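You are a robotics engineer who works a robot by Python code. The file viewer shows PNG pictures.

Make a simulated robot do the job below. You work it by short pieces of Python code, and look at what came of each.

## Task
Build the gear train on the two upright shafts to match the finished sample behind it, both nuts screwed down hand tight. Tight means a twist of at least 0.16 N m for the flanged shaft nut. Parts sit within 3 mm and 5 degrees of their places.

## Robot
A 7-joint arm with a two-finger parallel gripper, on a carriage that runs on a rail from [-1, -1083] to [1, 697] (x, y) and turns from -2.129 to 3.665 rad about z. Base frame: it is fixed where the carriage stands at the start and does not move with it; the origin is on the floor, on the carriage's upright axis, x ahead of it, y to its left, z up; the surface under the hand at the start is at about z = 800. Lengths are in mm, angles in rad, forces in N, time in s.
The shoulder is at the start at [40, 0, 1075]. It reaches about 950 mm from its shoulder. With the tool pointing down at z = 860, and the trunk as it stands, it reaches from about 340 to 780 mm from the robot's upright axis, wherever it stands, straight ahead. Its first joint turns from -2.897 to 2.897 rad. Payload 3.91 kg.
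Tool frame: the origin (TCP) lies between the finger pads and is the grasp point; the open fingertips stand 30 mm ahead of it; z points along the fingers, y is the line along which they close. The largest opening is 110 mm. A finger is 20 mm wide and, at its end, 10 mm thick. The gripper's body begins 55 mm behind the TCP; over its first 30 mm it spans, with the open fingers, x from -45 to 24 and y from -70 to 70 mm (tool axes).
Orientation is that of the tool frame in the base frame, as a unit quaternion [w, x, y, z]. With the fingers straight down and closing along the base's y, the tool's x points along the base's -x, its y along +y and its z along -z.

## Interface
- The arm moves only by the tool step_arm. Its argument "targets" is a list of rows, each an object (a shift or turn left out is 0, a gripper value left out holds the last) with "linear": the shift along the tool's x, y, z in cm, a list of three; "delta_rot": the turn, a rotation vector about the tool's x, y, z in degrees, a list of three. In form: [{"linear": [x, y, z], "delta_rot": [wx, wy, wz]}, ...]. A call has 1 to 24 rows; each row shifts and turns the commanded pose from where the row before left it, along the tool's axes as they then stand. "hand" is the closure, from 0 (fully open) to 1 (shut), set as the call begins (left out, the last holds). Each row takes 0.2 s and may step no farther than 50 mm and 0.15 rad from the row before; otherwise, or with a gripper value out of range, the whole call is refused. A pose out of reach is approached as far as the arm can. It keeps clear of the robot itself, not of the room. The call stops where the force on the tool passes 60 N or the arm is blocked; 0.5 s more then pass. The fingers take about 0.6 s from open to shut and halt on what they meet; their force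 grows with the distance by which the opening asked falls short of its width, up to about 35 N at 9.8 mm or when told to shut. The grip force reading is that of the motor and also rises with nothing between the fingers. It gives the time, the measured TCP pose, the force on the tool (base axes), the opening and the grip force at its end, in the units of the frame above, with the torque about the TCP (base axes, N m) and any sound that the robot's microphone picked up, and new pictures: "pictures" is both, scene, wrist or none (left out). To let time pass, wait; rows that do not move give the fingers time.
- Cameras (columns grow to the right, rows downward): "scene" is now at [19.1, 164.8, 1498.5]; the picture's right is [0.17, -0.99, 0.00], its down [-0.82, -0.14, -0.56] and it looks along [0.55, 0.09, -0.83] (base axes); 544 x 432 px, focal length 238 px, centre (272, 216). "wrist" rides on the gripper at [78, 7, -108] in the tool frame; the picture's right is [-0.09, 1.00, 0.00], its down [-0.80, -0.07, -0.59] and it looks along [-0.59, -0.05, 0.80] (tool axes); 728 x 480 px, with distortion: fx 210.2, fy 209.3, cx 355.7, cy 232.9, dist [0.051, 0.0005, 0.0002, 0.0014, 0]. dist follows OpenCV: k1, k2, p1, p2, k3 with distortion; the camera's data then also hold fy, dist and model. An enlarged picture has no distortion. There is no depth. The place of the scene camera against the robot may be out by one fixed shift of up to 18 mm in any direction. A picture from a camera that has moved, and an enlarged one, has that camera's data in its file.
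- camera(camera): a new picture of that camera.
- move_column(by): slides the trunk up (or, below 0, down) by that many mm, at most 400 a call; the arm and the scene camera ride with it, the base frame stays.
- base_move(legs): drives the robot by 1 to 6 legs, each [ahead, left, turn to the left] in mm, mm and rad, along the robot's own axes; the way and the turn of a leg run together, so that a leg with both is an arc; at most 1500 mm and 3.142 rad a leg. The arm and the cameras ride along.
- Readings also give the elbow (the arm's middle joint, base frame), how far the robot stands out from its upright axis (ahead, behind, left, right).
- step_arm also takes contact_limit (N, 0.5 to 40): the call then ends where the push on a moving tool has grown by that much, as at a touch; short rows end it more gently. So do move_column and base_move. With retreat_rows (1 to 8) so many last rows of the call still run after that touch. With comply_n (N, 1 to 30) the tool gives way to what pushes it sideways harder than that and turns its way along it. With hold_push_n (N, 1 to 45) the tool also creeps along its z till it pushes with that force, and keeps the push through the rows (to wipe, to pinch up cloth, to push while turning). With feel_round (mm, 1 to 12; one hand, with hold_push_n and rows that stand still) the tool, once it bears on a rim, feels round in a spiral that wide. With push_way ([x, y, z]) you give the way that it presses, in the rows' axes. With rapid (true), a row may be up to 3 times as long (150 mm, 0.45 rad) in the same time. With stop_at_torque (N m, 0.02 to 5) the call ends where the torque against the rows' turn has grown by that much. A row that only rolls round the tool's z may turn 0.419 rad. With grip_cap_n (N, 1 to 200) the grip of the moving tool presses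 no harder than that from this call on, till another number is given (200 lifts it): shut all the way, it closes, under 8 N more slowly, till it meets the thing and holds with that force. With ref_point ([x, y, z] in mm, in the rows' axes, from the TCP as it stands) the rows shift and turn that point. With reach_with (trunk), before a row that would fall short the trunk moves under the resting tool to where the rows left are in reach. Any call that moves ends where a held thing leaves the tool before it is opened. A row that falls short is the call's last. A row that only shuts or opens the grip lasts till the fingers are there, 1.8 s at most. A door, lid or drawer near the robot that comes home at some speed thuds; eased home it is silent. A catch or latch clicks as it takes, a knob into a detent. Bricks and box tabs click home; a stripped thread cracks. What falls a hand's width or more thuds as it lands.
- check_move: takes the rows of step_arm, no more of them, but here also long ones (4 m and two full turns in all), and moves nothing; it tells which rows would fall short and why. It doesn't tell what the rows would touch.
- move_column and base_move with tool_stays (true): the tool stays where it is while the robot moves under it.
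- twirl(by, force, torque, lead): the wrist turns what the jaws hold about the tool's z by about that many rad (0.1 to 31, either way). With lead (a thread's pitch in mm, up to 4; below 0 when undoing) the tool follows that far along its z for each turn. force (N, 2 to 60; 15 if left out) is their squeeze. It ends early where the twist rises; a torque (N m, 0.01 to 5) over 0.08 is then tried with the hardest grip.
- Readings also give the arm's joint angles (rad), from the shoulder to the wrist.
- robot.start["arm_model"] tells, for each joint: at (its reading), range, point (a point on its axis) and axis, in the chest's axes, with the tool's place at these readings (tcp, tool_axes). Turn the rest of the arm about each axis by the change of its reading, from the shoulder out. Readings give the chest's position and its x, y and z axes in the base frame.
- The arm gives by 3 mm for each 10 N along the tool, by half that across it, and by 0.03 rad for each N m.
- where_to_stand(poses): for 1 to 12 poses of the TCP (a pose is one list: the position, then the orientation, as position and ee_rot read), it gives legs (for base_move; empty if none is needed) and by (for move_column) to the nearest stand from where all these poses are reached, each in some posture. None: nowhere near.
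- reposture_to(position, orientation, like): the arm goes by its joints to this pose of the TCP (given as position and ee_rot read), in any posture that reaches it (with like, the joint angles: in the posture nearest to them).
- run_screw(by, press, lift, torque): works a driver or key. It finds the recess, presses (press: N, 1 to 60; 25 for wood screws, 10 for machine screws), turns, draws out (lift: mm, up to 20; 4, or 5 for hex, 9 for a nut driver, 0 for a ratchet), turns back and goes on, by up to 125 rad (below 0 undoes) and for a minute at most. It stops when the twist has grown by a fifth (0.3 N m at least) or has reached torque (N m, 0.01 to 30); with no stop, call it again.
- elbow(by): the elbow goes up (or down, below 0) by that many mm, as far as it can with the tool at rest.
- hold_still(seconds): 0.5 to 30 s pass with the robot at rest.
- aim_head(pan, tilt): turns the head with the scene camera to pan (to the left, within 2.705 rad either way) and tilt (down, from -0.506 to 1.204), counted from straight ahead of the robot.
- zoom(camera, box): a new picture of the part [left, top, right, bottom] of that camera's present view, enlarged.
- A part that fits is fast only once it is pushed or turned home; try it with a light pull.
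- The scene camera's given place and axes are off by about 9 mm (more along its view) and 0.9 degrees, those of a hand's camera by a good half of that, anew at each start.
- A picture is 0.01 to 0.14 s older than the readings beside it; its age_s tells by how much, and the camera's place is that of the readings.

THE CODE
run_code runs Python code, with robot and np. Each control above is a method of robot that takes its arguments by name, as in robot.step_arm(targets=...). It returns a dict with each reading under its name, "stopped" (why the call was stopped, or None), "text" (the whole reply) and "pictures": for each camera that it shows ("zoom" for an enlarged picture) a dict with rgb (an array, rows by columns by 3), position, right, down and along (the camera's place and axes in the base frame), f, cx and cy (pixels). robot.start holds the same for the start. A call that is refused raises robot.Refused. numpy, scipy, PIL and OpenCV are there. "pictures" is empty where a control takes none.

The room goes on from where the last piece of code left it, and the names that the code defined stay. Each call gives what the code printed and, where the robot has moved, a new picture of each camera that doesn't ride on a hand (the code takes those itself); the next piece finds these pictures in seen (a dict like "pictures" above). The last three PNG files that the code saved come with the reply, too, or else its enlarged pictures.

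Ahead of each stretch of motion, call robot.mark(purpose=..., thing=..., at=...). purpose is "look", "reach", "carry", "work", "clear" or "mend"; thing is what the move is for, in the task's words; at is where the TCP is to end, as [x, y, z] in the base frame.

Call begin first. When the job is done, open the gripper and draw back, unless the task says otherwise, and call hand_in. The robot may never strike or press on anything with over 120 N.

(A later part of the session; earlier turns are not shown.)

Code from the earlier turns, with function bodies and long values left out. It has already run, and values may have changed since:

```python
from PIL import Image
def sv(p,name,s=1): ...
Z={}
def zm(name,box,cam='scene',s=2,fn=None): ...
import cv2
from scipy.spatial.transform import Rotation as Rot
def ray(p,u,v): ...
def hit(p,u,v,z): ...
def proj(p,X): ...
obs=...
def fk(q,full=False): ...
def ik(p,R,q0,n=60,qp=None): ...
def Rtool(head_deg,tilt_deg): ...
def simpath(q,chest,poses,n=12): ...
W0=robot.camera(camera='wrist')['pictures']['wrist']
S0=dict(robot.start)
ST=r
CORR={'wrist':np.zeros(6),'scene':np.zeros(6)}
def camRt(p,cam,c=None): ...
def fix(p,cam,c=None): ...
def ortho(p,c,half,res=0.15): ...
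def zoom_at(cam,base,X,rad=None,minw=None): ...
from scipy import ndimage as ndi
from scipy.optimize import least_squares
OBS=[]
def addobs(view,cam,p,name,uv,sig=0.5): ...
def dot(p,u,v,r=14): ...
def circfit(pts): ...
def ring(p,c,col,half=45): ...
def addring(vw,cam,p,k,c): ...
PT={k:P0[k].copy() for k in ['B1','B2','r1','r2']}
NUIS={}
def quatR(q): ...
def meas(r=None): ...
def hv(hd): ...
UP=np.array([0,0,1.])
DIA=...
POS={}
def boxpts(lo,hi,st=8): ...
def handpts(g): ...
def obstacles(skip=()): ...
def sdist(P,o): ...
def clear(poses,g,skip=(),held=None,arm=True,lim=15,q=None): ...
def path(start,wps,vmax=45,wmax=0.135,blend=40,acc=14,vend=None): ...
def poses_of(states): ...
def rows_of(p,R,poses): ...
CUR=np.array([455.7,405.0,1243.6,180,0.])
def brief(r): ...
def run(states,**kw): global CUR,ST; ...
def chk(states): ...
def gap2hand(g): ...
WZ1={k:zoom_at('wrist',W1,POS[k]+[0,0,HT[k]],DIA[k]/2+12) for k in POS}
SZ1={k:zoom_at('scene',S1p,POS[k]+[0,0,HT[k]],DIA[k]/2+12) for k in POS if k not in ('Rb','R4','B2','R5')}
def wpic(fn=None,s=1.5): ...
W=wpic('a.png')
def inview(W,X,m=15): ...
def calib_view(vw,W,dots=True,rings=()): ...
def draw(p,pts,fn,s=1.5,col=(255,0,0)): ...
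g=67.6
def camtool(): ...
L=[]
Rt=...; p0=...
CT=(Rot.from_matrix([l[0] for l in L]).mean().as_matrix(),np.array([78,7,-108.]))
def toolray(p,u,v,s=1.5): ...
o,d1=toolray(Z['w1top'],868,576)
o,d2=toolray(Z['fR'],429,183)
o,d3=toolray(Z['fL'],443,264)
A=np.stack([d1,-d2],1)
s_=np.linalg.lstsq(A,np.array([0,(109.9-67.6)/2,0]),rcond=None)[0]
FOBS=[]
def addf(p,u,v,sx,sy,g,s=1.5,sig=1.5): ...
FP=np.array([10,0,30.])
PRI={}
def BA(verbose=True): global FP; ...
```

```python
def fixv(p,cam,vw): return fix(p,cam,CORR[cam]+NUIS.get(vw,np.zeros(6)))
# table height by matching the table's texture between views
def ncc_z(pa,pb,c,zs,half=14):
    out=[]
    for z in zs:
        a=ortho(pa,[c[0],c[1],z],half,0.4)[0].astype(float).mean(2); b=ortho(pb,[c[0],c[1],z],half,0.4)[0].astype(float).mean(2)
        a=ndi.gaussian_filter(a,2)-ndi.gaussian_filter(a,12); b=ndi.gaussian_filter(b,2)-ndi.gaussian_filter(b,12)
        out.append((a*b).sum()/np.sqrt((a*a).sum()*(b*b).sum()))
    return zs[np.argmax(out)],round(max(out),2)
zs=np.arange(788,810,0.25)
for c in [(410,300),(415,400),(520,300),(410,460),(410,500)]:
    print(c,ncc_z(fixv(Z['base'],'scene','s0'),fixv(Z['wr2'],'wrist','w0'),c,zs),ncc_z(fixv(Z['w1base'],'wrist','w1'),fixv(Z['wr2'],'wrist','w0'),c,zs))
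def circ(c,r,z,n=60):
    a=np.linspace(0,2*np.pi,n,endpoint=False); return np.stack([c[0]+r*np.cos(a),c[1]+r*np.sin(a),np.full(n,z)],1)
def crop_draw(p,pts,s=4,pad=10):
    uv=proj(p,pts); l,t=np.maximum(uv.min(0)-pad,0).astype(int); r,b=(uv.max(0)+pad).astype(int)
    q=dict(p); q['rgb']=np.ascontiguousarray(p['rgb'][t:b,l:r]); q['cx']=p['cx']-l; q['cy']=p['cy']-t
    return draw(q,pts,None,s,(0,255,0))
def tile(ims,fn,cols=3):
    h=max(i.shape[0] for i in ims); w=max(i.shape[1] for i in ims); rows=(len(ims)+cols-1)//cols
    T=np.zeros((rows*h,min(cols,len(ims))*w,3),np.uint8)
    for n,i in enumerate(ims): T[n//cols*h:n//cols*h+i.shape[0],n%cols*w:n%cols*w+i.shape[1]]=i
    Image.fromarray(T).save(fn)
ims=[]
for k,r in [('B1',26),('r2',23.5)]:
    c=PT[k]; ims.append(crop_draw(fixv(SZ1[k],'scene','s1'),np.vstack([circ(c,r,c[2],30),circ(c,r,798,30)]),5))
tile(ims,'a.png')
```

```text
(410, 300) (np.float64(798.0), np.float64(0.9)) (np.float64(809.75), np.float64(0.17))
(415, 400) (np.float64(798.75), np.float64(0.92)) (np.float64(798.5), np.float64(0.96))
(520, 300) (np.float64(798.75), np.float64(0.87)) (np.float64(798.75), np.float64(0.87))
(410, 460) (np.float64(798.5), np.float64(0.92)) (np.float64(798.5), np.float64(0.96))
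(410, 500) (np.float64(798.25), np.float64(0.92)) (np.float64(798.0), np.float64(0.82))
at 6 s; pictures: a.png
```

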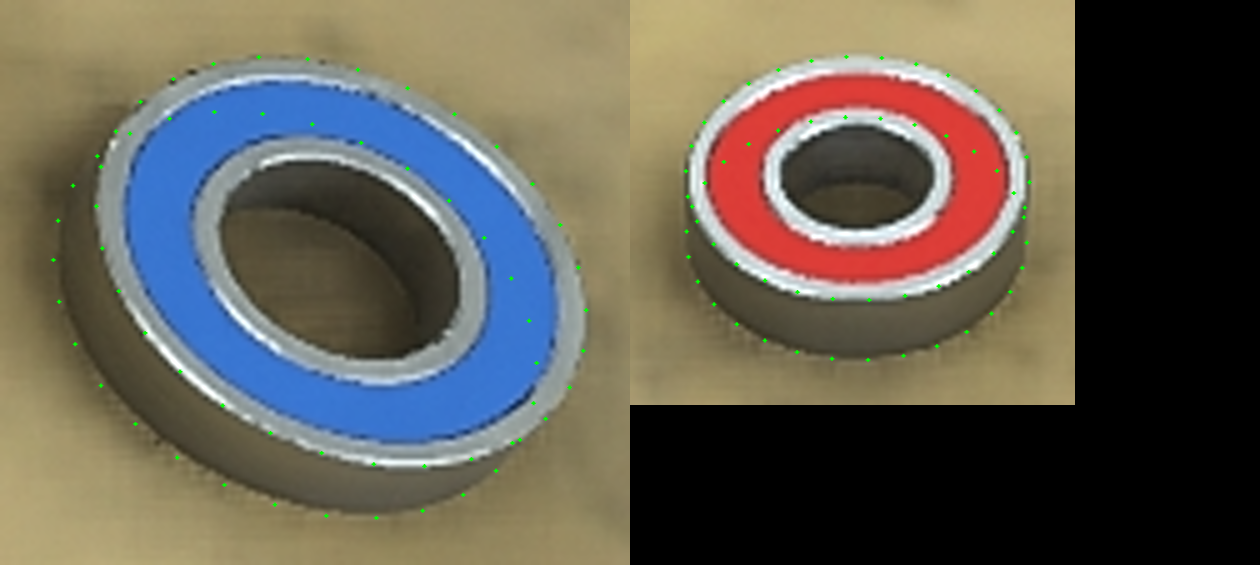

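```python
TAB=798.5; PLATE=828.6
from scipy.optimize import minimize
def edgefit(p,c,radii,search=5,res=0.15,sm=1.5,rtol=0.0,arc=None,ret=False):
    half=max(radii)+search+3
    im,X=ortho(p,c,half,res); im=im.astype(float); n=im.shape[0]//2
    G=[(ndi.gaussian_filter(im[...,i],sm,order=(1,0)),ndi.gaussian_filter(im[...,i],sm,order=(0,1))) for i in range(3)]
    a=np.linspace(0,2*np.pi,120,endpoint=False) if arc is None else np.radians(np.linspace(*arc,120))
    ca,sa=np.cos(a),np.sin(a)
    def score(dx,dy,rs):
        s=0
        for r in rs:
            i=n-(dx[...,None]+r*ca)/res; j=n-(dy[...,None]+r*sa)/res; e=0; t=0
            for gi,gj in G:
                A=ndi.map_coordinates(gi,[i,j],order=1); B=ndi.map_coordinates(gj,[i,j],order=1)
                e=e+(A*ca+B*sa)**2; t=t+(-A*sa+B*ca)**2
            s=s+np.sqrt(np.maximum(np.sqrt(e)-np.sqrt(t),0)+0.05).mean(-1)
        return s
    g=np.arange(-search,search+.01,0.3); DX,DY=np.meshgrid(g,g); S=score(DX,DY,radii); i=np.argmax(S); x0=np.array([DX.ravel()[i],DY.ravel()[i]])
    if rtol:
        x0=np.r_[x0,radii]; f=lambda x:-float(score(np.array([x[0]]),np.array([x[1]]),x[2:])[0])+10*np.sum(np.maximum(np.abs(x[2:]-radii)-rtol,0))
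    else: f=lambda x:-float(score(np.array([x[0]]),np.array([x[1]]),radii)[0])
    r=minimize(f,x0,method='Nelder-Mead',options=dict(initial_simplex=np.vstack([x0,x0+0.25*np.eye(len(x0))]),xatol=0.01,fatol=1e-4))
    cc=np.array([c[0]+r.x[0],c[1]+r.x[1],c[2]]); rs=r.x[2:] if rtol else np.array(radii)
    return cc,rs,-r.fun/len(radii)
def show_ortho(p,c,radii,half=None,res=0.15):
    half=half or max(radii)+8; im,X=ortho(p,c,half,res); im=np.ascontiguousarray(im); n=im.shape[0]//2
    for r in radii:
        for a in np.linspace(0,2*np.pi,24,endpoint=False): cv2.circle(im,(int((n+r/res*np.cos(a))*16),int((n+r/res*np.sin(a))*16)),16,(0,255,0),-1,cv2.LINE_AA,4)
    return im
RAD={'R':[13,18.5],'L':[10.5,15.5],'H':[13],'S':[10.5,15],'N':[9]}
def tri(rays):
    A=sum(np.eye(3)-np.outer(d,d) for o,d in rays); b=sum((np.eye(3)-np.outer(d,d))@o for o,d in rays); X=np.linalg.solve(A,b)
    return X,max(np.linalg.norm(np.cross(X-o,d)) for o,d in rays)
ims=[]
for k,(zn,c,z,l,r) in obs.items():
    if k not in DIA or k[0] in 'Br': continue
    h={'R':20,'L':20,'H':15,'S':15,'N':15}[k[0]]
    ps=fixv(Z[zn],'scene','s0'); c0=hit(ps,c[0]/2-.25,c[1]/2-.25,TAB+h); rays=[]; out=[]
    for p in [ps,fixv(WZ1[k],'wrist','w1')]+([fixv(SZ1[k],'scene','s1')] if k in SZ1 else []):
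        cc,rs,sc=edgefit(p,c0,RAD[k[0]],search=4,rtol=1.2,sm=2.5); d=cc-p['position']; rays.append((p['position'],d/np.linalg.norm(d))); out.append((rs.round(1).tolist(),round(sc,1)))
        if len(rays)==2: ims.append(show_ortho(p,cc,rs,24,0.2))
    X,e=tri(rays); print(k,X,'h',round(X[2]-TAB,1),'e',round(e,2),out); POS[k]=np.r_[X[:2],TAB]
for k in ['B1','B2','r1','r2']: POS[k]=np.r_[PT[k][:2],TAB]
tile(ims,'a.png',4)
```

```text
R3 [725.07 286.59 820.08] h 21.6 e 0.05 [([12.7, 18.4], np.float64(2.6)), ([12.8, 18.5], np.float64(2.8)), ([12.7, 18.6], np.float64(3.2))]
Ra [654.9  143.95 819.62] h 21.1 e 2.98 [([12.7, 18.4], np.float64(2.5)), ([13.4, 18.7], np.float64(1.2)), ([12.7, 18.6], np.float64(3.2))]
R5 [629.5   30.09 820.6 ] h 22.1 e 0.25 [([12.7, 18.5], np.float64(2.6)), ([12.8, 18.4], np.float64(2.8))]
R4 [433.01 103.86 820.75] h 22.2 e 0.44 [([12.8, 18.3], np.float64(2.8)), ([13.1, 18.6], np.float64(3.9))]
Rb [412.81 -16.26 821.16] h 22.7 e 0.5 [([12.9, 18.2], np.float64(3.0)), ([13.1, 18.7], np.float64(3.6))]
H1 [589.17 247.25 814.72] h 16.2 e 0.15 [([12.7], np.float64(3.7)), ([12.7], np.float64(4.5)), ([12.7], np.float64(4.2))]
H2 [625.6  413.63 814.36] h 15.9 e 0.04 [([12.7], np.float64(4.5)), ([12.7], np.float64(3.7)), ([12.7], np.float64(2.3))]
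L5 [691.94 915.4  819.04] h 20.5 e 0.25 [([10.1, 15.6], np.float64(2.7)), ([10.3, 16.0], np.float64(2.6)), ([10.3, 15.6], np.float64(3.7))]
L4 [499.41 679.35 819.4 ] h 20.9 e 0.06 [([10.2, 15.8], np.float64(3.2)), ([10.2, 15.8], np.float64(3.7)), ([10.3, 15.7], np.float64(4.1))]
L3 [604.32 661.59 819.53] h 21.0 e 0.12 [([10.3, 15.9], np.float64(3.1)), ([10.2, 15.9], np.float64(3.4)), ([10.3, 15.6], np.float64(3.8))]
L2 [434.05 925.74 819.95] h 21.4 e 0.45 [([10.8, 15.3], np.float64(2.8)), ([10.2, 15.9], np.float64(3.5)), ([10.3, 15.7], np.float64(4.3))]
L1 [525.65 794.68 819.45] h 20.9 e 0.1 [([10.1, 16.0], np.float64(3.4)), ([10.2, 16.0], np.float64(3.4)), ([10.3, 15.7], np.float64(4.2))]
S1 [ 564.13 1019.02  812.69] h 14.2 e 0.24 [([10.0, 15.0], np.float64(3.4)), ([10.2, 14.9], np.float64(3.4)), ([10.2, 14.9], np.float64(3.9))]
S2 [771.39 826.25 813.11] h 14.6 e 0.38 [([10.1, 15.2], np.float64(3.1)), ([10.0, 14.8], np.float64(2.2)), ([10.2, 15.0], np.float64(4.1))]
N1 [378.89 563.76 811.53] h 13.0 e 0.1 [([9.2], np.float64(3.8)), ([9.3], np.float64(4.9)), ([9.2], np.float64(4.9))]
N2 [386.41 341.83 811.87] h 13.4 e 0.12 [([9.2], np.float64(4.5)), ([9.3], np.float64(5.5)), ([9.3], np.float64(4.9))]
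at 6 s; pictures: a.png
```

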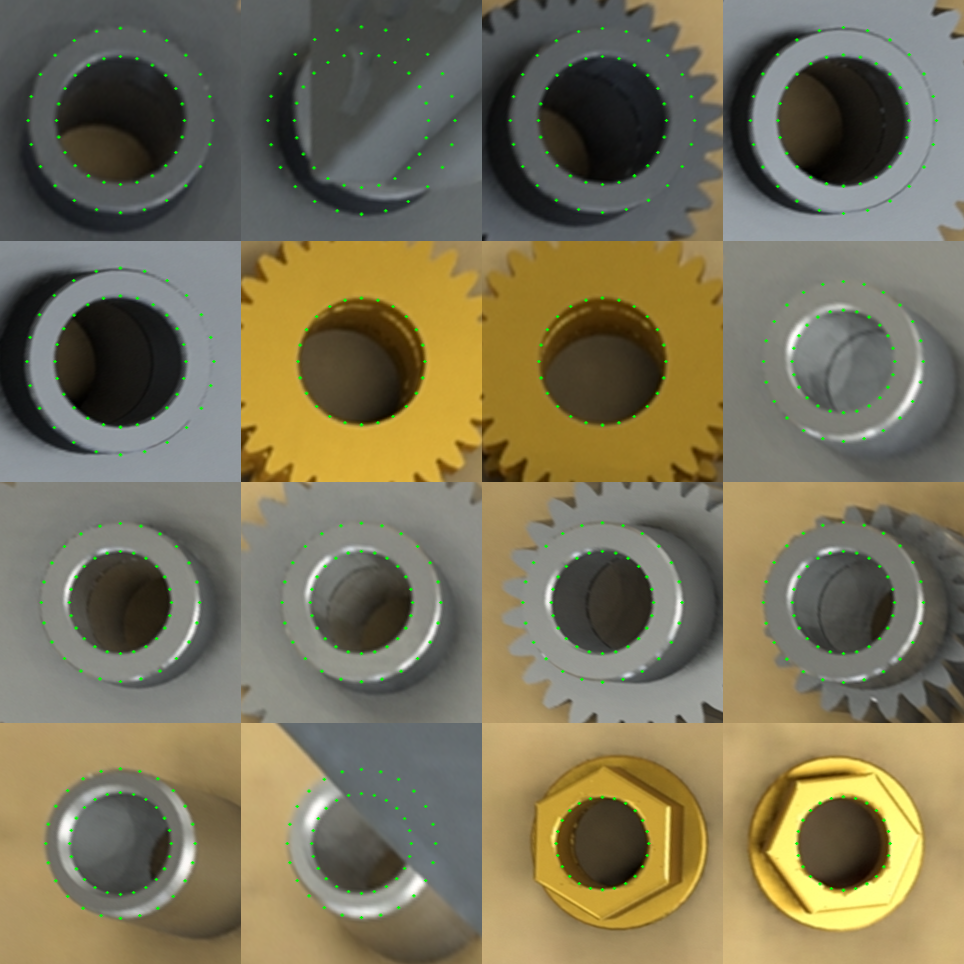

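```python
HT={k:{'R':22,'L':22,'H':16,'S':16,'B':12,'r':12,'N':14}[k[0]] for k in DIA}; DIA['N1']=DIA['N2']=35
POS['Ra'][:2]=hit(fixv(Z['right'],'scene','s0'),233.75,117.75,820.4)[:2]
RAD={'R':[12.7,18.5],'L':[10.2,15.9],'H':[12.7],'S':[10.2,15],'N':[9.25],'B':[15.5,22.9],'r':[13.3,20.2]}
def obstacles(skip=()):
    O={k:('c',POS[k][0],POS[k][1],DIA[k]/2,POS[k][2],POS[k][2]+HT[k]) for k in POS if k not in skip}
    O['shR']=('c',PT['tR'][0],PT['tR'][1],12.5,PLATE,PT['tR'][2]); O['shL']=('c',PT['tL'][0],PT['tL'][1],10,PLATE,PT['tL'][2])
    O['plate']=('b',[449,369,TAB],[591,574,PLATE]); O['table']=('b',[290,-95,700],[1500,1100,TAB])
    O['box']=('b',[800,60,TAB],[1050,355,990]); O['sample']=('b',[820,75,TAB],[1050,345,1450])
    O['lugs']=('b',[508,350,TAB],[533,592,TAB+20])
    return {k:v for k,v in O.items() if k not in skip}
HOFF=15.
def gstate(k,hd,dz=0,tilt=50,cl=2.0):
    t=np.radians(tilt); low=30*np.cos(t)+10*np.sin(t); ho=HOFF*(tilt>0)
    return np.r_[POS[k]-ho*hv(hd)+UP*(low+cl+dz),hd,tilt]
s=path(CUR,[gstate('B1',90,30)]); clear(poses_of(s),68)
r=run(s)
W=wpic('a.png')
calib_view('w3',W,rings=['B1','r1'])
BA()
```

```text
clear: {} | q [ 0.25  1.09 -0.68  1.61  1.08  1.65  0.17] ikerr 0.0
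t 8.5 stop None | pos [462.9 287.9 858.3] err [-1.79  0.11  0.86] rot mrad [-4.  2. -1.] | F [0.3, 1.0, 0.2] T [-0.01, -0.02, -0.01] gap 67.6 grip 0.1 | q [0.251, 1.084, -0.677, 1.607, 1.077, 1.644, 0.168] elbow [375.0, 387.4, 1228.9] chest [0.6, 497.8, 1076.4] {}
dFR [1.57 2.95 0.  ]
dNM [0.12 3.13 0.  ]
dNR [0.45 2.44 0.  ]
w3 B1 [465.49 304.34 810.05] [22.93 15.91  0.05]
w3 r1 [713.69 460.16 809.33] [20.51 13.64  0.1 ]
rms 0.22 cost 18.4 bad [] FP [ 9.93  0.9  29.24]
wrist [-1.73 -2.25 14.4 ] [-2.95 -3.43  3.21] +- [0.18 0.53 1.04] [1.1  0.92 1.26]
scene [12.26  4.27 -3.84] [13.72  7.11 14.7 ]
B1 [465.01 302.95 811.3 ] +- [0.45 0.58 1.2 ]
B2 [528.3   -7.64 811.3 ] +- [0.7  0.61 1.2 ]
dFL [572.49 555.01 830.1 ] +- [0.61 0.75 1.15]
dFM [580.34 475.13 830.1 ] +- [0.55 0.67 1.15]
dFR [570.25 387.32 830.11] +- [0.52 0.61 1.15]
dNL [468.57 555.2  830.1 ] +- [0.53 0.73 1.15]
dNM [460.46 475.32 830.09] +- [0.48 0.65 1.15]
dNR [470.33 387.42 830.1 ] +- [0.45 0.59 1.15]
r1 [709.36 455.01 811.77] +- [0.72 0.69 1.2 ]
r2 [724.19 743.59 811.76] +- [0.94 1.04 1.21]
tL [ 520.64  511.41 1008.67] +- [0.54 0.64 1.1 ]
tR [ 520.62  439.67 1008.71] +- [0.51 0.59 1.13]
at 8 s; pictures: scene, a.png
```

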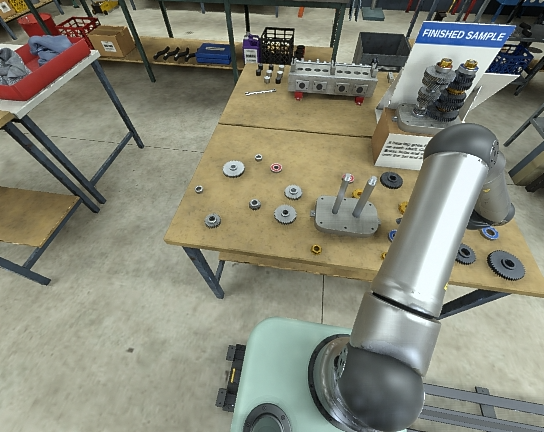

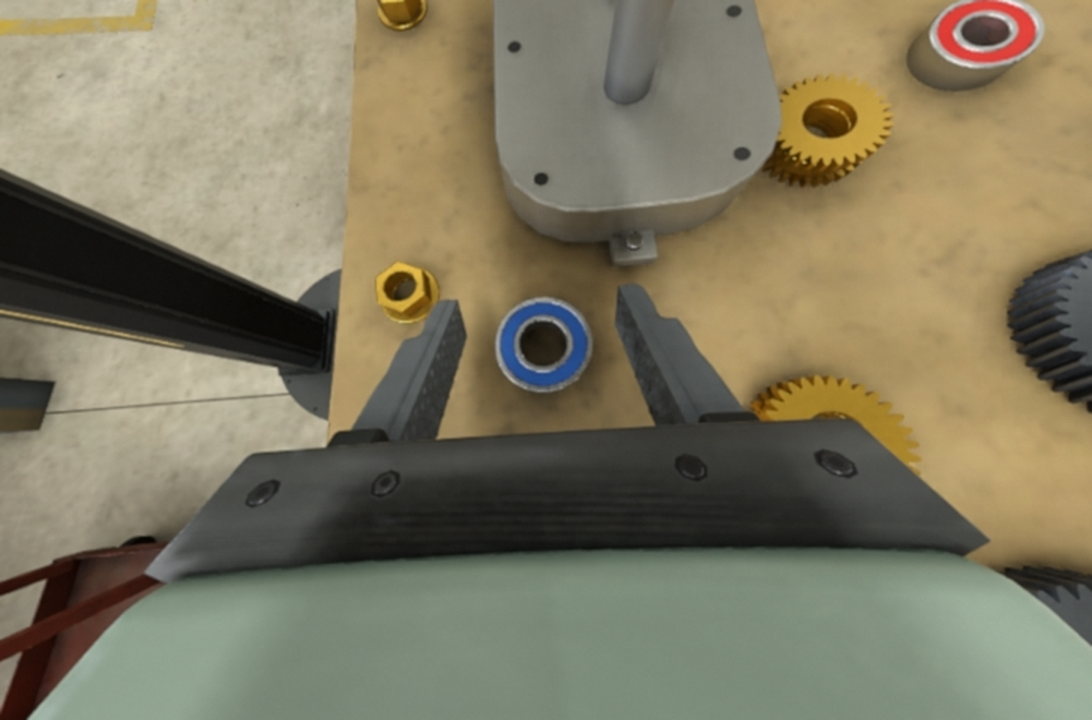

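```python
TAB=800.; PLATE=830.1
for k in POS: POS[k][2]=TAB
for k in ['B1','B2','r1','r2']: POS[k]=np.r_[PT[k][:2],TAB]
def tcp_view(W,nu=np.zeros(6)):
    R,t=camRt(W,'wrist',nu); Rt=R@CT[0].T; return t-Rt@CT[1],Rt
pv,Rv=tcp_view(W,NUIS['w3']); print(pv-CUR[:3],Rot.from_matrix(Rv@Rtool(*CUR[3:]).T).as_rotvec()*1000, NUIS['w3'][:3],NUIS['w3'][3:]*1000)
OFF=pv-CUR[:3]
g=gstate('B1',90); g[:3]-=OFF; print(g)
s=path(CUR,[g],vmax=12,acc=5); clear(poses_of(s),68)
r=run(s)
W=wpic(); Z['t']=zoom_at('wrist',W,POS['B1']+[0,0,12],45); sv(Z['t'],'a.png',1.2)
```

```text
[-0.24 -0.15  0.35] [-2.54 -0.92 -1.21] [-0.25  0.54  0.35] [-0.12 -1.    1.95]
[465.25 288.1  828.59  90.    50.  ]
clear: {('fing', 'B1'): 7.8, ('fing', 'table'): 1.6} | q [ 0.27  1.14 -0.65  1.59  1.1   1.62  0.15] ikerr 0.0
t 9.8 stop None | pos [464.7 288.9 829.1] err [-0.55  0.8   0.51] rot mrad [-4.  2. -1.] | F [0.1, -0.4, 0.2] T [0.01, -0.01, 0.02] gap 67.6 grip 0.1 | q [0.269, 1.136, -0.649, 1.588, 1.094, 1.613, 0.148] elbow [378.9, 383.0, 1206.3] chest [0.7, 497.8, 1076.4] {}
at 10 s; pictures: scene, a.png
```

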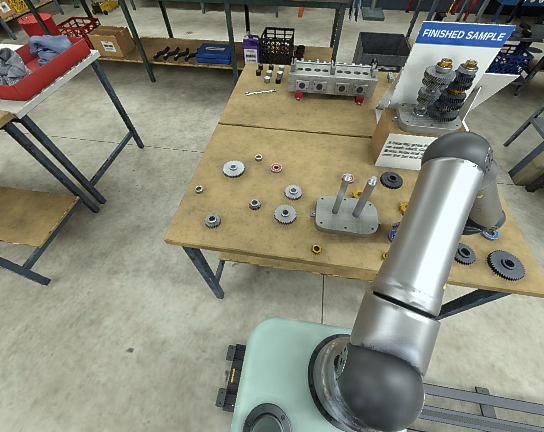

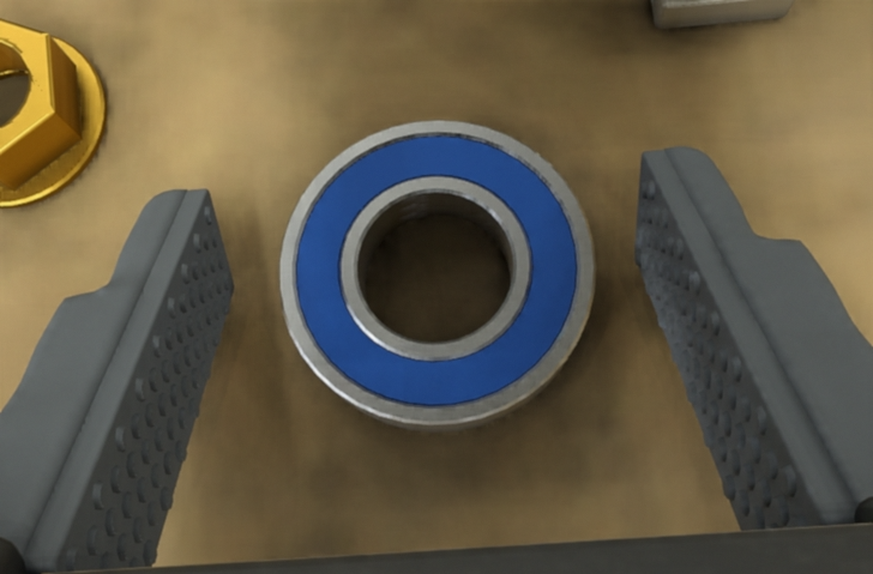

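```python
ZERO=dict(linear=[0,0,0],delta_rot=[0,0,0])
def grip(hand=1.0,n=1,**kw):
    global ST
    r=robot.step_arm(targets=[ZERO]*n,hand=hand,**kw); ST=r; brief(r); return r
def handcam(p,state=None,origin=None):
    """the wrist picture p with its camera placed by the commanded state"""
    st=CUR if state is None else state; Rt=Rtool(*st[3:5]); c=CORR['wrist']
    R=Rt@CT[0]@Rot.from_rotvec(c[3:]).as_matrix(); t=(st[:3] if origin is None else origin)+Rt@(CT[1]+CT[0]@c[:3])
    q=dict(p); q.update(position=t,right=R[:,0],down=R[:,1],along=R[:,2]); return q
def hzoom(X,rad):
    b=handcam(WB); a=circ(X,rad,X[2],12); uu=proj(b,a); w=max(121.3,np.ptp(uu[:,0])*1.1,np.ptp(uu[:,1])*1.1*728/480); uv=(uu.max(0)+uu.min(0))/2
    w=min(w,728); h=w*480/728; l=np.clip(uv[0]-w/2,0,728-w); t=np.clip(uv[1]-h/2,0,480-h)
    return robot.zoom(camera='wrist',box=[int(l),int(t),int(l+w),int(t+h)])['pictures']['zoom']
WB=W
HELD={}
def heldfit(k,guess=None,search=3,show=True):
    """centre of the held part's top face in the tool frame"""
    Rt=Rtool(*CUR[3:]); X=CUR[:3]+Rt@(HELD['c'] if guess is None else guess)
    p=handcam(hzoom(X,max(RAD[k[0]])+8)); cc,rs,sc=edgefit(p,X,RAD[k[0]],search=search,rtol=0.6,res=0.1,sm=2)
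    c=Rt.T@(cc-CUR[:3]); print('held',k,'rel',cc-CUR[:3],'shift',cc-X,'r',rs,'score',round(sc,1)); HELD.update(k=k,c=c,rs=rs)
    return show_ortho(p,cc,rs)
r=grip()
im=heldfit('B1',Rtool(*CUR[3:]).T@(POS['B1']+[0,0,12]-CUR[:3]-OFF))
Z['t']=hzoom(POS['B1']+[0,0,12],45); sv(Z['t'],'a.png',1.2); tile([im],'b.png')
```

```text
t 10.8 stop None | pos [464.6 288.9 829.2] err [-0.65  0.8   0.61] rot mrad [-4.  2. -1.] | F [-0.2, -0.5, -0.4] T [0.03, -0.01, -0.03] gap 51.0 grip 34.9 | q [0.269, 1.136, -0.649, 1.588, 1.094, 1.613, 0.148] elbow [378.9, 383.0, 1206.3] chest [0.7, 497.8, 1076.4] {}
held B1 rel [  0.02  14.62 -16.94] shift [ 0.02 -0.38  0.  ] r [15.54 22.85] score 4.0
at 11 s; pictures: scene, a.png, b.png
```

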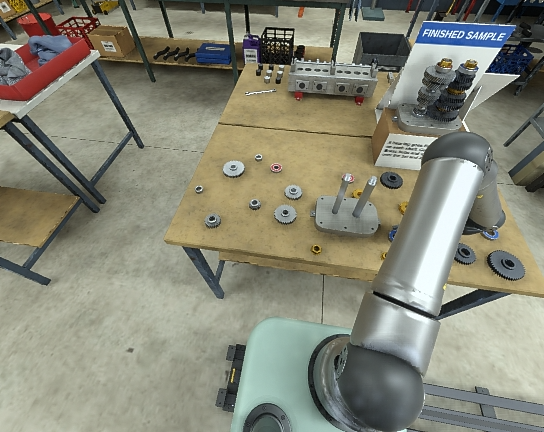

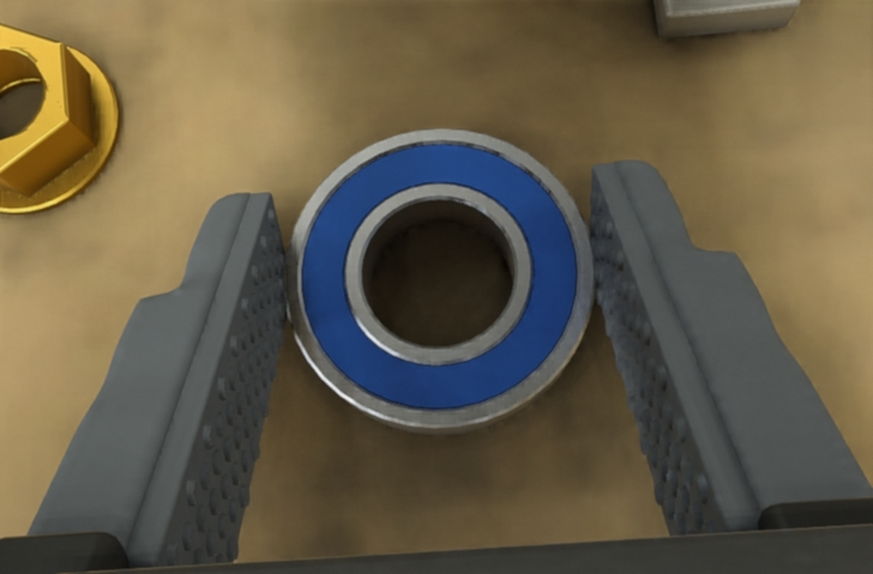

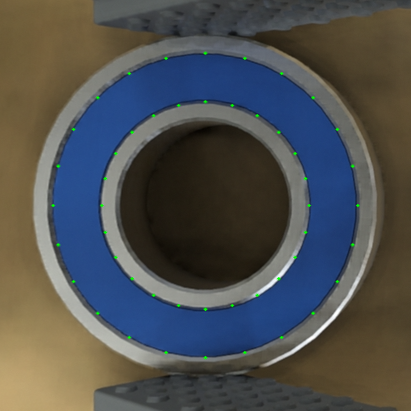

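```python
SH={'R':PT['tR'].copy(),'L':PT['tL'].copy()}
def pstate(side,zbot,hd,tilt=50,d=(0,0)):
    k=HELD['k']; top=np.r_[SH[side][:2]+d,zbot+HT[k]]
    return np.r_[top-Rtool(hd,tilt)@HELD['c'],hd,tilt]
def heldpts():
    k=HELD['k']; R=Rtool(*CUR[3:]); c=R@HELD['c']
    return np.vstack([circ(c,DIA[k]/2,c[2]-z,40) for z in (HT[k],HT[k]*.4)]+[circ(c,DIA[k]/3,c[2]-HT[k],20)])@R
hov=pstate('R',SH['R'][2]+6,90)
s=path(CUR,[CUR+[0,0,60,0,0],hov+[-12,-75,22,0,0],hov+[0,0,18,0,0],hov],blend=[40,40,16],vend=8)
clear(poses_of(s),51,skip=['B1'],held=heldpts()); print(len(s))
robot.mark(purpose='carry',thing='blue bearing onto the right shaft',at=pstate('R',PLATE,90)[:3].round(0).tolist())
r=run(s)
im=heldfit('B1')
W=wpic('a.png')
p=handcam(hzoom(SH['R'],28)); sv(p,'b.png',1.2)
tile([im,show_ortho(p,SH['R'],[7,9],25,0.1)],'c.png')
```

```text
clear: {('fing', 'table'): 12.0, ('held', 'table'): 10.0, ('held', 'shR'): 7.7} | q [-0.08  0.68 -0.74  1.72  1.07  1.68  0.56] ikerr 0.0
12
t 13.6 stop None | pos [ 519.9  425.  1044.9] err [-0.7  -0.05  1.25] rot mrad [-4.  2. -1.] | F [0.7, 0.2, -1.4] T [-0.03, 0.03, 0.02] gap 51.0 grip 34.8 | q [-0.04, 0.653, -0.675, 1.712, 1.033, 1.653, 0.588] elbow [296.0, 485.0, 1358.1] chest [0.7, 497.7, 1076.0] {}
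held B1 rel [ -0.01  14.64 -16.94] shift [-0.02  0.02  0.  ] r [15.48 22.84] score 4.1
at 14 s; pictures: scene, a.png, b.png, c.png
```

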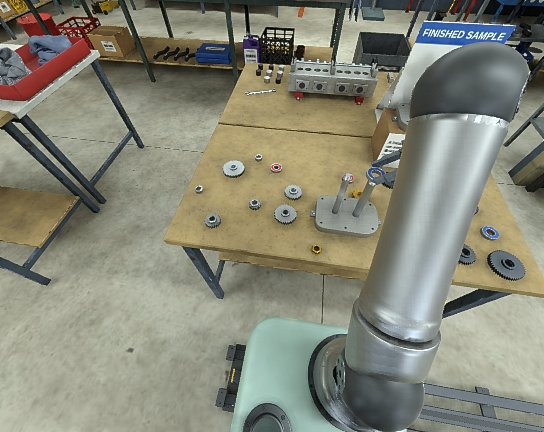

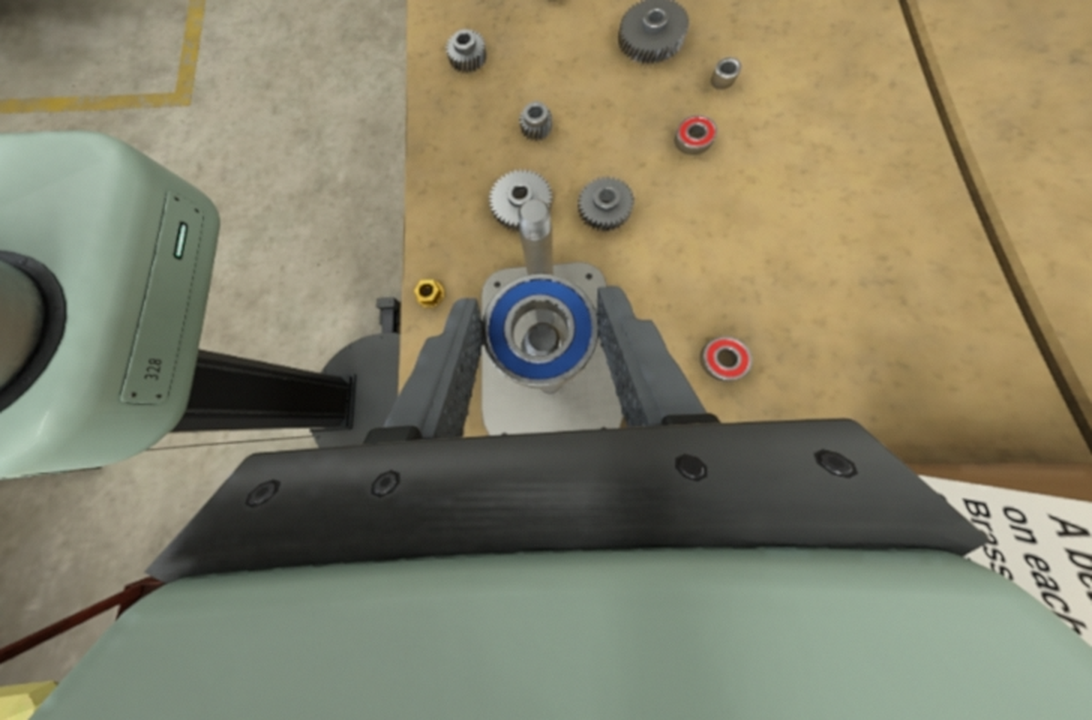

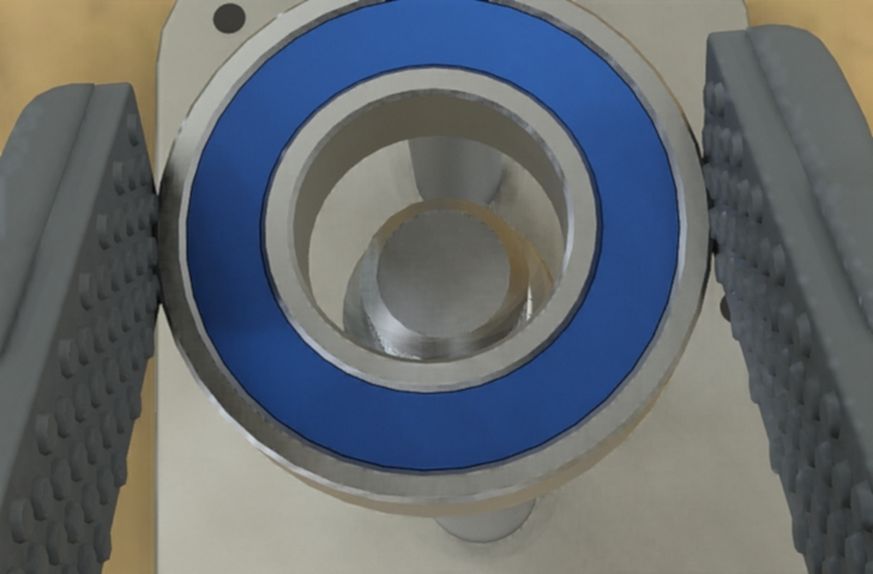

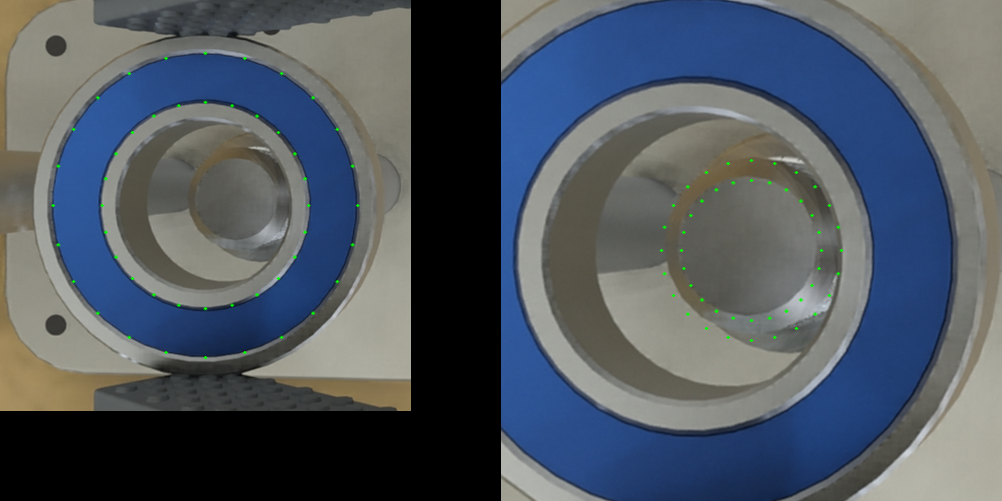

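```python
def shaftfit(side,search=2.5,arc=None):
    p=handcam(hzoom(SH[side],20)); cc,rs,sc=edgefit(p,SH[side],[6.8],search=search,rtol=0.3,res=0.08,sm=2.5,arc=arc)
    print('shaft',side,'off',cc-SH[side],'r',rs,'score',round(sc,2)); return cc-SH[side],show_ortho(p,cc,rs,16,0.08),p
d,im,p=shaftfit('R'); dL,im2,p2=shaftfit('L'); tile([im,im2],'a.png')
for k,pp,dd,sd_ in [('tR',p,d,'R'),('tL',p2,dL,'L')]:
    q=dict(pp); q.update({a:W[a] for a in('position','right','down','along')}); addobs('w4','wrist',q,k,proj(pp,SH[sd_]+dd)[0],1.0)
calib_view('w4',W,dots=False,rings=['r1','r2'])
for k in ['dNL','dFL']:
    pz=zoom_at('wrist',W,PT[k]); q=fix(pz,'wrist'); c=dot(pz,*proj(q,PT[k])[0],26)
    if c is not None: addobs('w4','wrist',pz,k,c,0.6); print(k,hit(q,*c,PT[k][2])-PT[k])
full=path(CUR,[pstate('R',PLATE,90)],vmax=10); clear(poses_of(full),60,skip=['B1'],lim=25)
D=d[:2]
s=path(CUR,[pstate('R',SH['R'][2]+2,90,d=D),pstate('R',SH['R'][2]-38,90,d=D)],vmax=5,acc=5,blend=2)
r=run(s,contact_limit=6)
```

```text
shaft R off [0.45 0.48 0.  ] r [6.93] score 2.03
shaft L off [0.45 0.83 0.  ] r [6.95] score 2.65
w4 r1 [709.96 456.55 811.77] [20.31 13.3   0.06]
w4 r2 [724.59 746.39 811.76] [20.29 13.33  0.07]
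dNL [-0.34  1.63  0.  ]
dFL [0.02 1.76 0.  ]
clear: {('fing', 'shR'): 17.5, ('cam', 'shR'): 12.3, ('fing', 'plate'): 2.0, ('fing', 'lugs'): 21.2} | q [ 0.04  0.99 -0.56  1.73  1.19  1.47  0.32] ikerr 0.0
t 15.9 stop None | pos [ 519.4  425.1 1000.2] err [-1.68 -0.41  0.55] rot mrad [-2.  3.  1.] | F [-1.4, 0.3, -2.5] T [-0.04, 0.01, 0.01] gap 51.0 grip 35.0 | q [-0.017, 0.721, -0.642, 1.737, 1.061, 1.599, 0.518] elbow [314.5, 481.2, 1338.5] chest [0.8, 497.7, 1076.0] {}
at 16 s; pictures: scene, a.png
```

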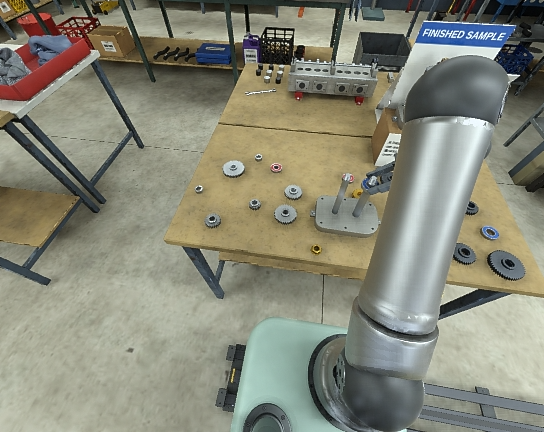

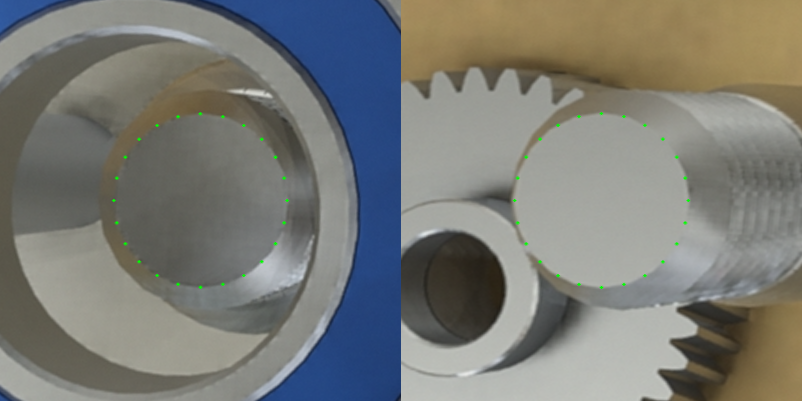

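```python
D=D+[-0.3,0]
def line(a,b,n): return np.linspace(a,b,n+1)[1:]
e1=pstate('R',PLATE+4,90,d=D); e2=pstate('R',PLATE-1.0,90,d=D)
r=run(np.vstack([line(CUR,e1,14),line(e1,e2,5)]),contact_limit=7)
print('bottom at',r['position'][2]+(Rtool(*CUR[3:])@HELD['c'])[2]-12)
W=wpic('a.png')
```

```text
t 22.6 stop None | pos [520.2 425.4 860.9] err [-0.58 -0.11  2.86] rot mrad [ 4. -0.  0.] | F [-0.1, 0.4, 2.3] T [0.13, 0.02, -0.01] gap 51.0 grip 35.6 | q [0.044, 0.988, -0.552, 1.721, 1.187, 1.475, 0.323] elbow [373.2, 465.9, 1256.4] chest [0.6, 497.8, 1075.9] {}
bottom at 831.9559272782141
at 23 s; pictures: scene, a.png
```

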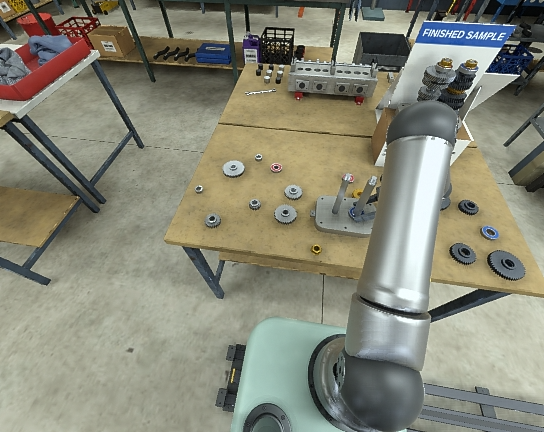

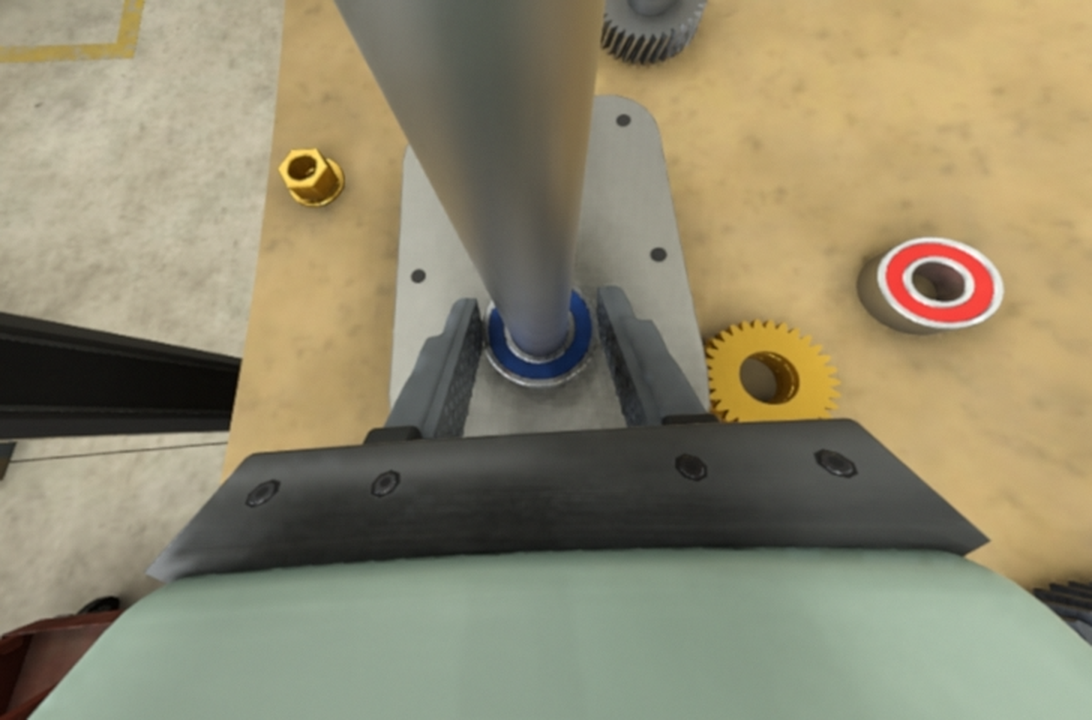

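```python
def dots_view(vw,W,names):
    for k in names:
        if not inview(W,PT[k]): continue
        pz=zoom_at('wrist',W,PT[k]); q=fix(pz,'wrist'); uv=proj(q,PT[k])[0]
        rr=int(np.abs(proj(q,PT[k]+np.array([[7,0,0],[0,7,0]]))-uv).max())+6
        c=dot(pz,*uv,rr)
        if c is not None: c=dot(pz,*c,rr)
        if c is not None: addobs(vw,'wrist',pz,k,c,0.7); print(k,hit(q,*c,PT[k][2])-PT[k])
dots_view('w5',W,['dNM','dFM','dFL']); addring('w5','wrist',zoom_at('wrist',W,PT['r1'],35),'r1',PT['r1'])
BA(False)
pv,Rv=tcp_view(W,NUIS['w5']); print(pv-CUR[:3],'bottom',(pv+Rv@HELD['c'])-[0,0,12],'plate',PT['dNM'][2])
POS['B1']=np.r_[SH['R'][:2],PLATE]
for hd in (290,305,320):
    s1=path(CUR,[CUR+[0,-45,38,0,0],[540,375,1065,135,25]],wmax=0.145,vend=30)
    s2=path(s1[-1],[[600,560,1100,200,10],gstate('r2',hd,130,45),gstate('r2',hd,30)],wmax=0.145,acc=30,vend=14,blend=80)
    print(hd,len(s1),len(s2)); clear(poses_of(np.vstack([s1,s2,[gstate('r2',hd)]])),63); chk(np.vstack([s1,s2,[gstate('r2',hd)]]))
Image.new('RGB',(8,8)).save('a.png')
```

```text
dNM [1.21 0.   0.  ]
dFM [0.73 0.13 0.  ]
dFL [0.74 0.17 0.  ]
w5 r1 [709.58 455.47 811.77] [20.16 13.24  0.06]
rms 0.24 cost 23.5 bad [] FP [ 9.93  0.92 29.21]
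wrist [-1.85 -2.36 14.29] [-3.91 -2.74  3.63] +- [0.16 0.45 0.95] [0.94 0.82 1.17]
scene [12.46  4.03 -4.57] [13.65  6.45 14.5 ]
dNM [460.74 475.66 829.96] +- [0.36 0.6  1.01]
tL [ 520.75  511.78 1008.98] +- [0.39 0.59 0.96]
tR [ 520.69  439.83 1009.1 ] +- [0.36 0.54 0.98]
[ 0.14 -0.73  0.65] bottom [520.93 439.43 829.76] plate 829.9632386173979
290 10 24
clear: {('fing', 'B1'): 5.4, ('fing', 'plate'): 7.5, ('fing', 'r2'): 8.0, ('fing', 'table'): 2.0} | q [-0.66  1.58 -0.5   0.33 -0.33  1.48 -1.25] ikerr 0.044
would fall short: row 23, 24 (row 23: the arm is stretched; short by 30.0 mm and 0.035 rad; no clear posture reaches the last pose from here; it does with the tool turned by [0.122, -0.314, 0.401] rad about the base axes; with reach_with the robot looks for a place from which the rows are in reach)
305 10 25
clear: {('fing', 'B1'): 5.4, ('fing', 'plate'): 7.5, ('fing', 'r2'): 8.0, ('fing', 'table'): 2.0} | q [-0.76  1.38 -0.47  0.8  -0.47  1.07 -1.28] ikerr 0.0
every row is in reach
320 10 27
clear: {('fing', 'B1'): 5.4, ('fing', 'plate'): 7.5, ('fing', 'r2'): 8.0, ('fing', 'table'): 2.0} | q [-0.83  1.26 -0.49  1.12 -0.61  0.72 -1.29] ikerr 0.0
every row is in reach
at 23 s; pictures: scene, a.png
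```

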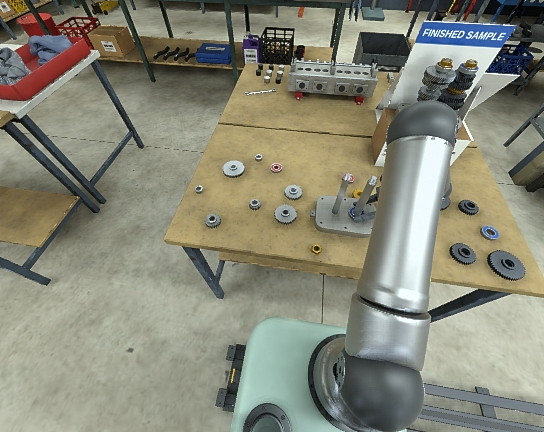

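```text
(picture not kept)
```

```python
SH={'R':PT['tR'].copy(),'L':PT['tL'].copy()}
hd=315
s1=path(CUR,[CUR+[0,-45,38,0,0],[540,385,1070,155,20]],wmax=0.145,vend=30)
s2=path(s1[-1],[[600,570,1100,215,10],gstate('r2',hd,130,45),gstate('r2',hd,30)],wmax=0.145,acc=30,vend=14,blend=80)
print(len(s1),len(s2)); clear(poses_of(np.vstack([s1,s2])),63)
robot.mark(purpose='clear',thing='blue bearing on the right shaft',at=s1[-1][:3].round(0).tolist())
grip(gap2hand(63)); run(s1)
robot.mark(purpose='reach',thing='red bearing for the left shaft',at=gstate('r2',hd)[:3].round(0).tolist())
r=run(s2)
W=wpic('a.png')
def partfit(k,search=5):
    X=POS[k]+[0,0,HT[k]]; p=handcam(hzoom(X,max(RAD[k[0]])+search+6)); cc,rs,sc=edgefit(p,X,RAD[k[0]],search=search,rtol=0.6,res=0.12,sm=2)
    print('part',k,'at',cc,'shift',cc-X,'r',rs,'score',round(sc,1)); return cc,show_ortho(p,cc,rs),p
cc,im,p=partfit('r2'); tile([im],'b.png')
```

```text
12 24
clear: {('fing', 'B1'): 5.4, ('fing', 'plate'): 7.9, ('fing', 'shR'): 12.8} | q [-0.81  1.23 -0.47  1.06 -0.58  0.85 -1.31] ikerr 0.0
t 23.2 stop None | pos [520.9 425.8 858.6] err [0.12 0.29 0.56] rot mrad [ 4. -0.  0.] | F [-0.6, 0.2, -0.4] T [-0.01, -0.04, -0.03] gap 62.7 grip 0.1 | q [0.045, 0.991, -0.55, 1.719, 1.187, 1.475, 0.321] elbow [375.1, 465.2, 1257.4] chest [0.2, 498.7, 1076.4] {}
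t 26.1 stop None | pos [ 540.2  385.2 1070.8] err [0.2 0.2 0.8] rot mrad [ 2. -4. -2.] | F [-1.1, -0.3, -0.2] T [0.03, 0.03, -0.01] gap 62.7 grip 0.1 | q [-0.206, 0.668, -0.717, 1.421, 0.41, 1.562, -0.115] elbow [297.9, 526.7, 1354.5] chest [0.3, 498.6, 1076.9] {}
t 31.3 stop None | pos [713.3 753.2 859.3] err [-0.29 -1.    0.36] rot mrad [-3. -3. -2.] | F [-0.4, 0.8, -1.2] T [-0.02, 0.02, -0.01] gap 62.7 grip 0.0 | q [-0.803, 1.23, -0.469, 1.065, -0.583, 0.852, -1.307] elbow [310.5, 752.4, 1171.4] chest [0.3, 499.6, 1074.6] {}
part r2 at [724.65 746.74 812.  ] shift [0.46 3.15 0.  ] r [13.1 20.8] score 4.7
at 31 s; pictures: scene, a.png, b.png
```

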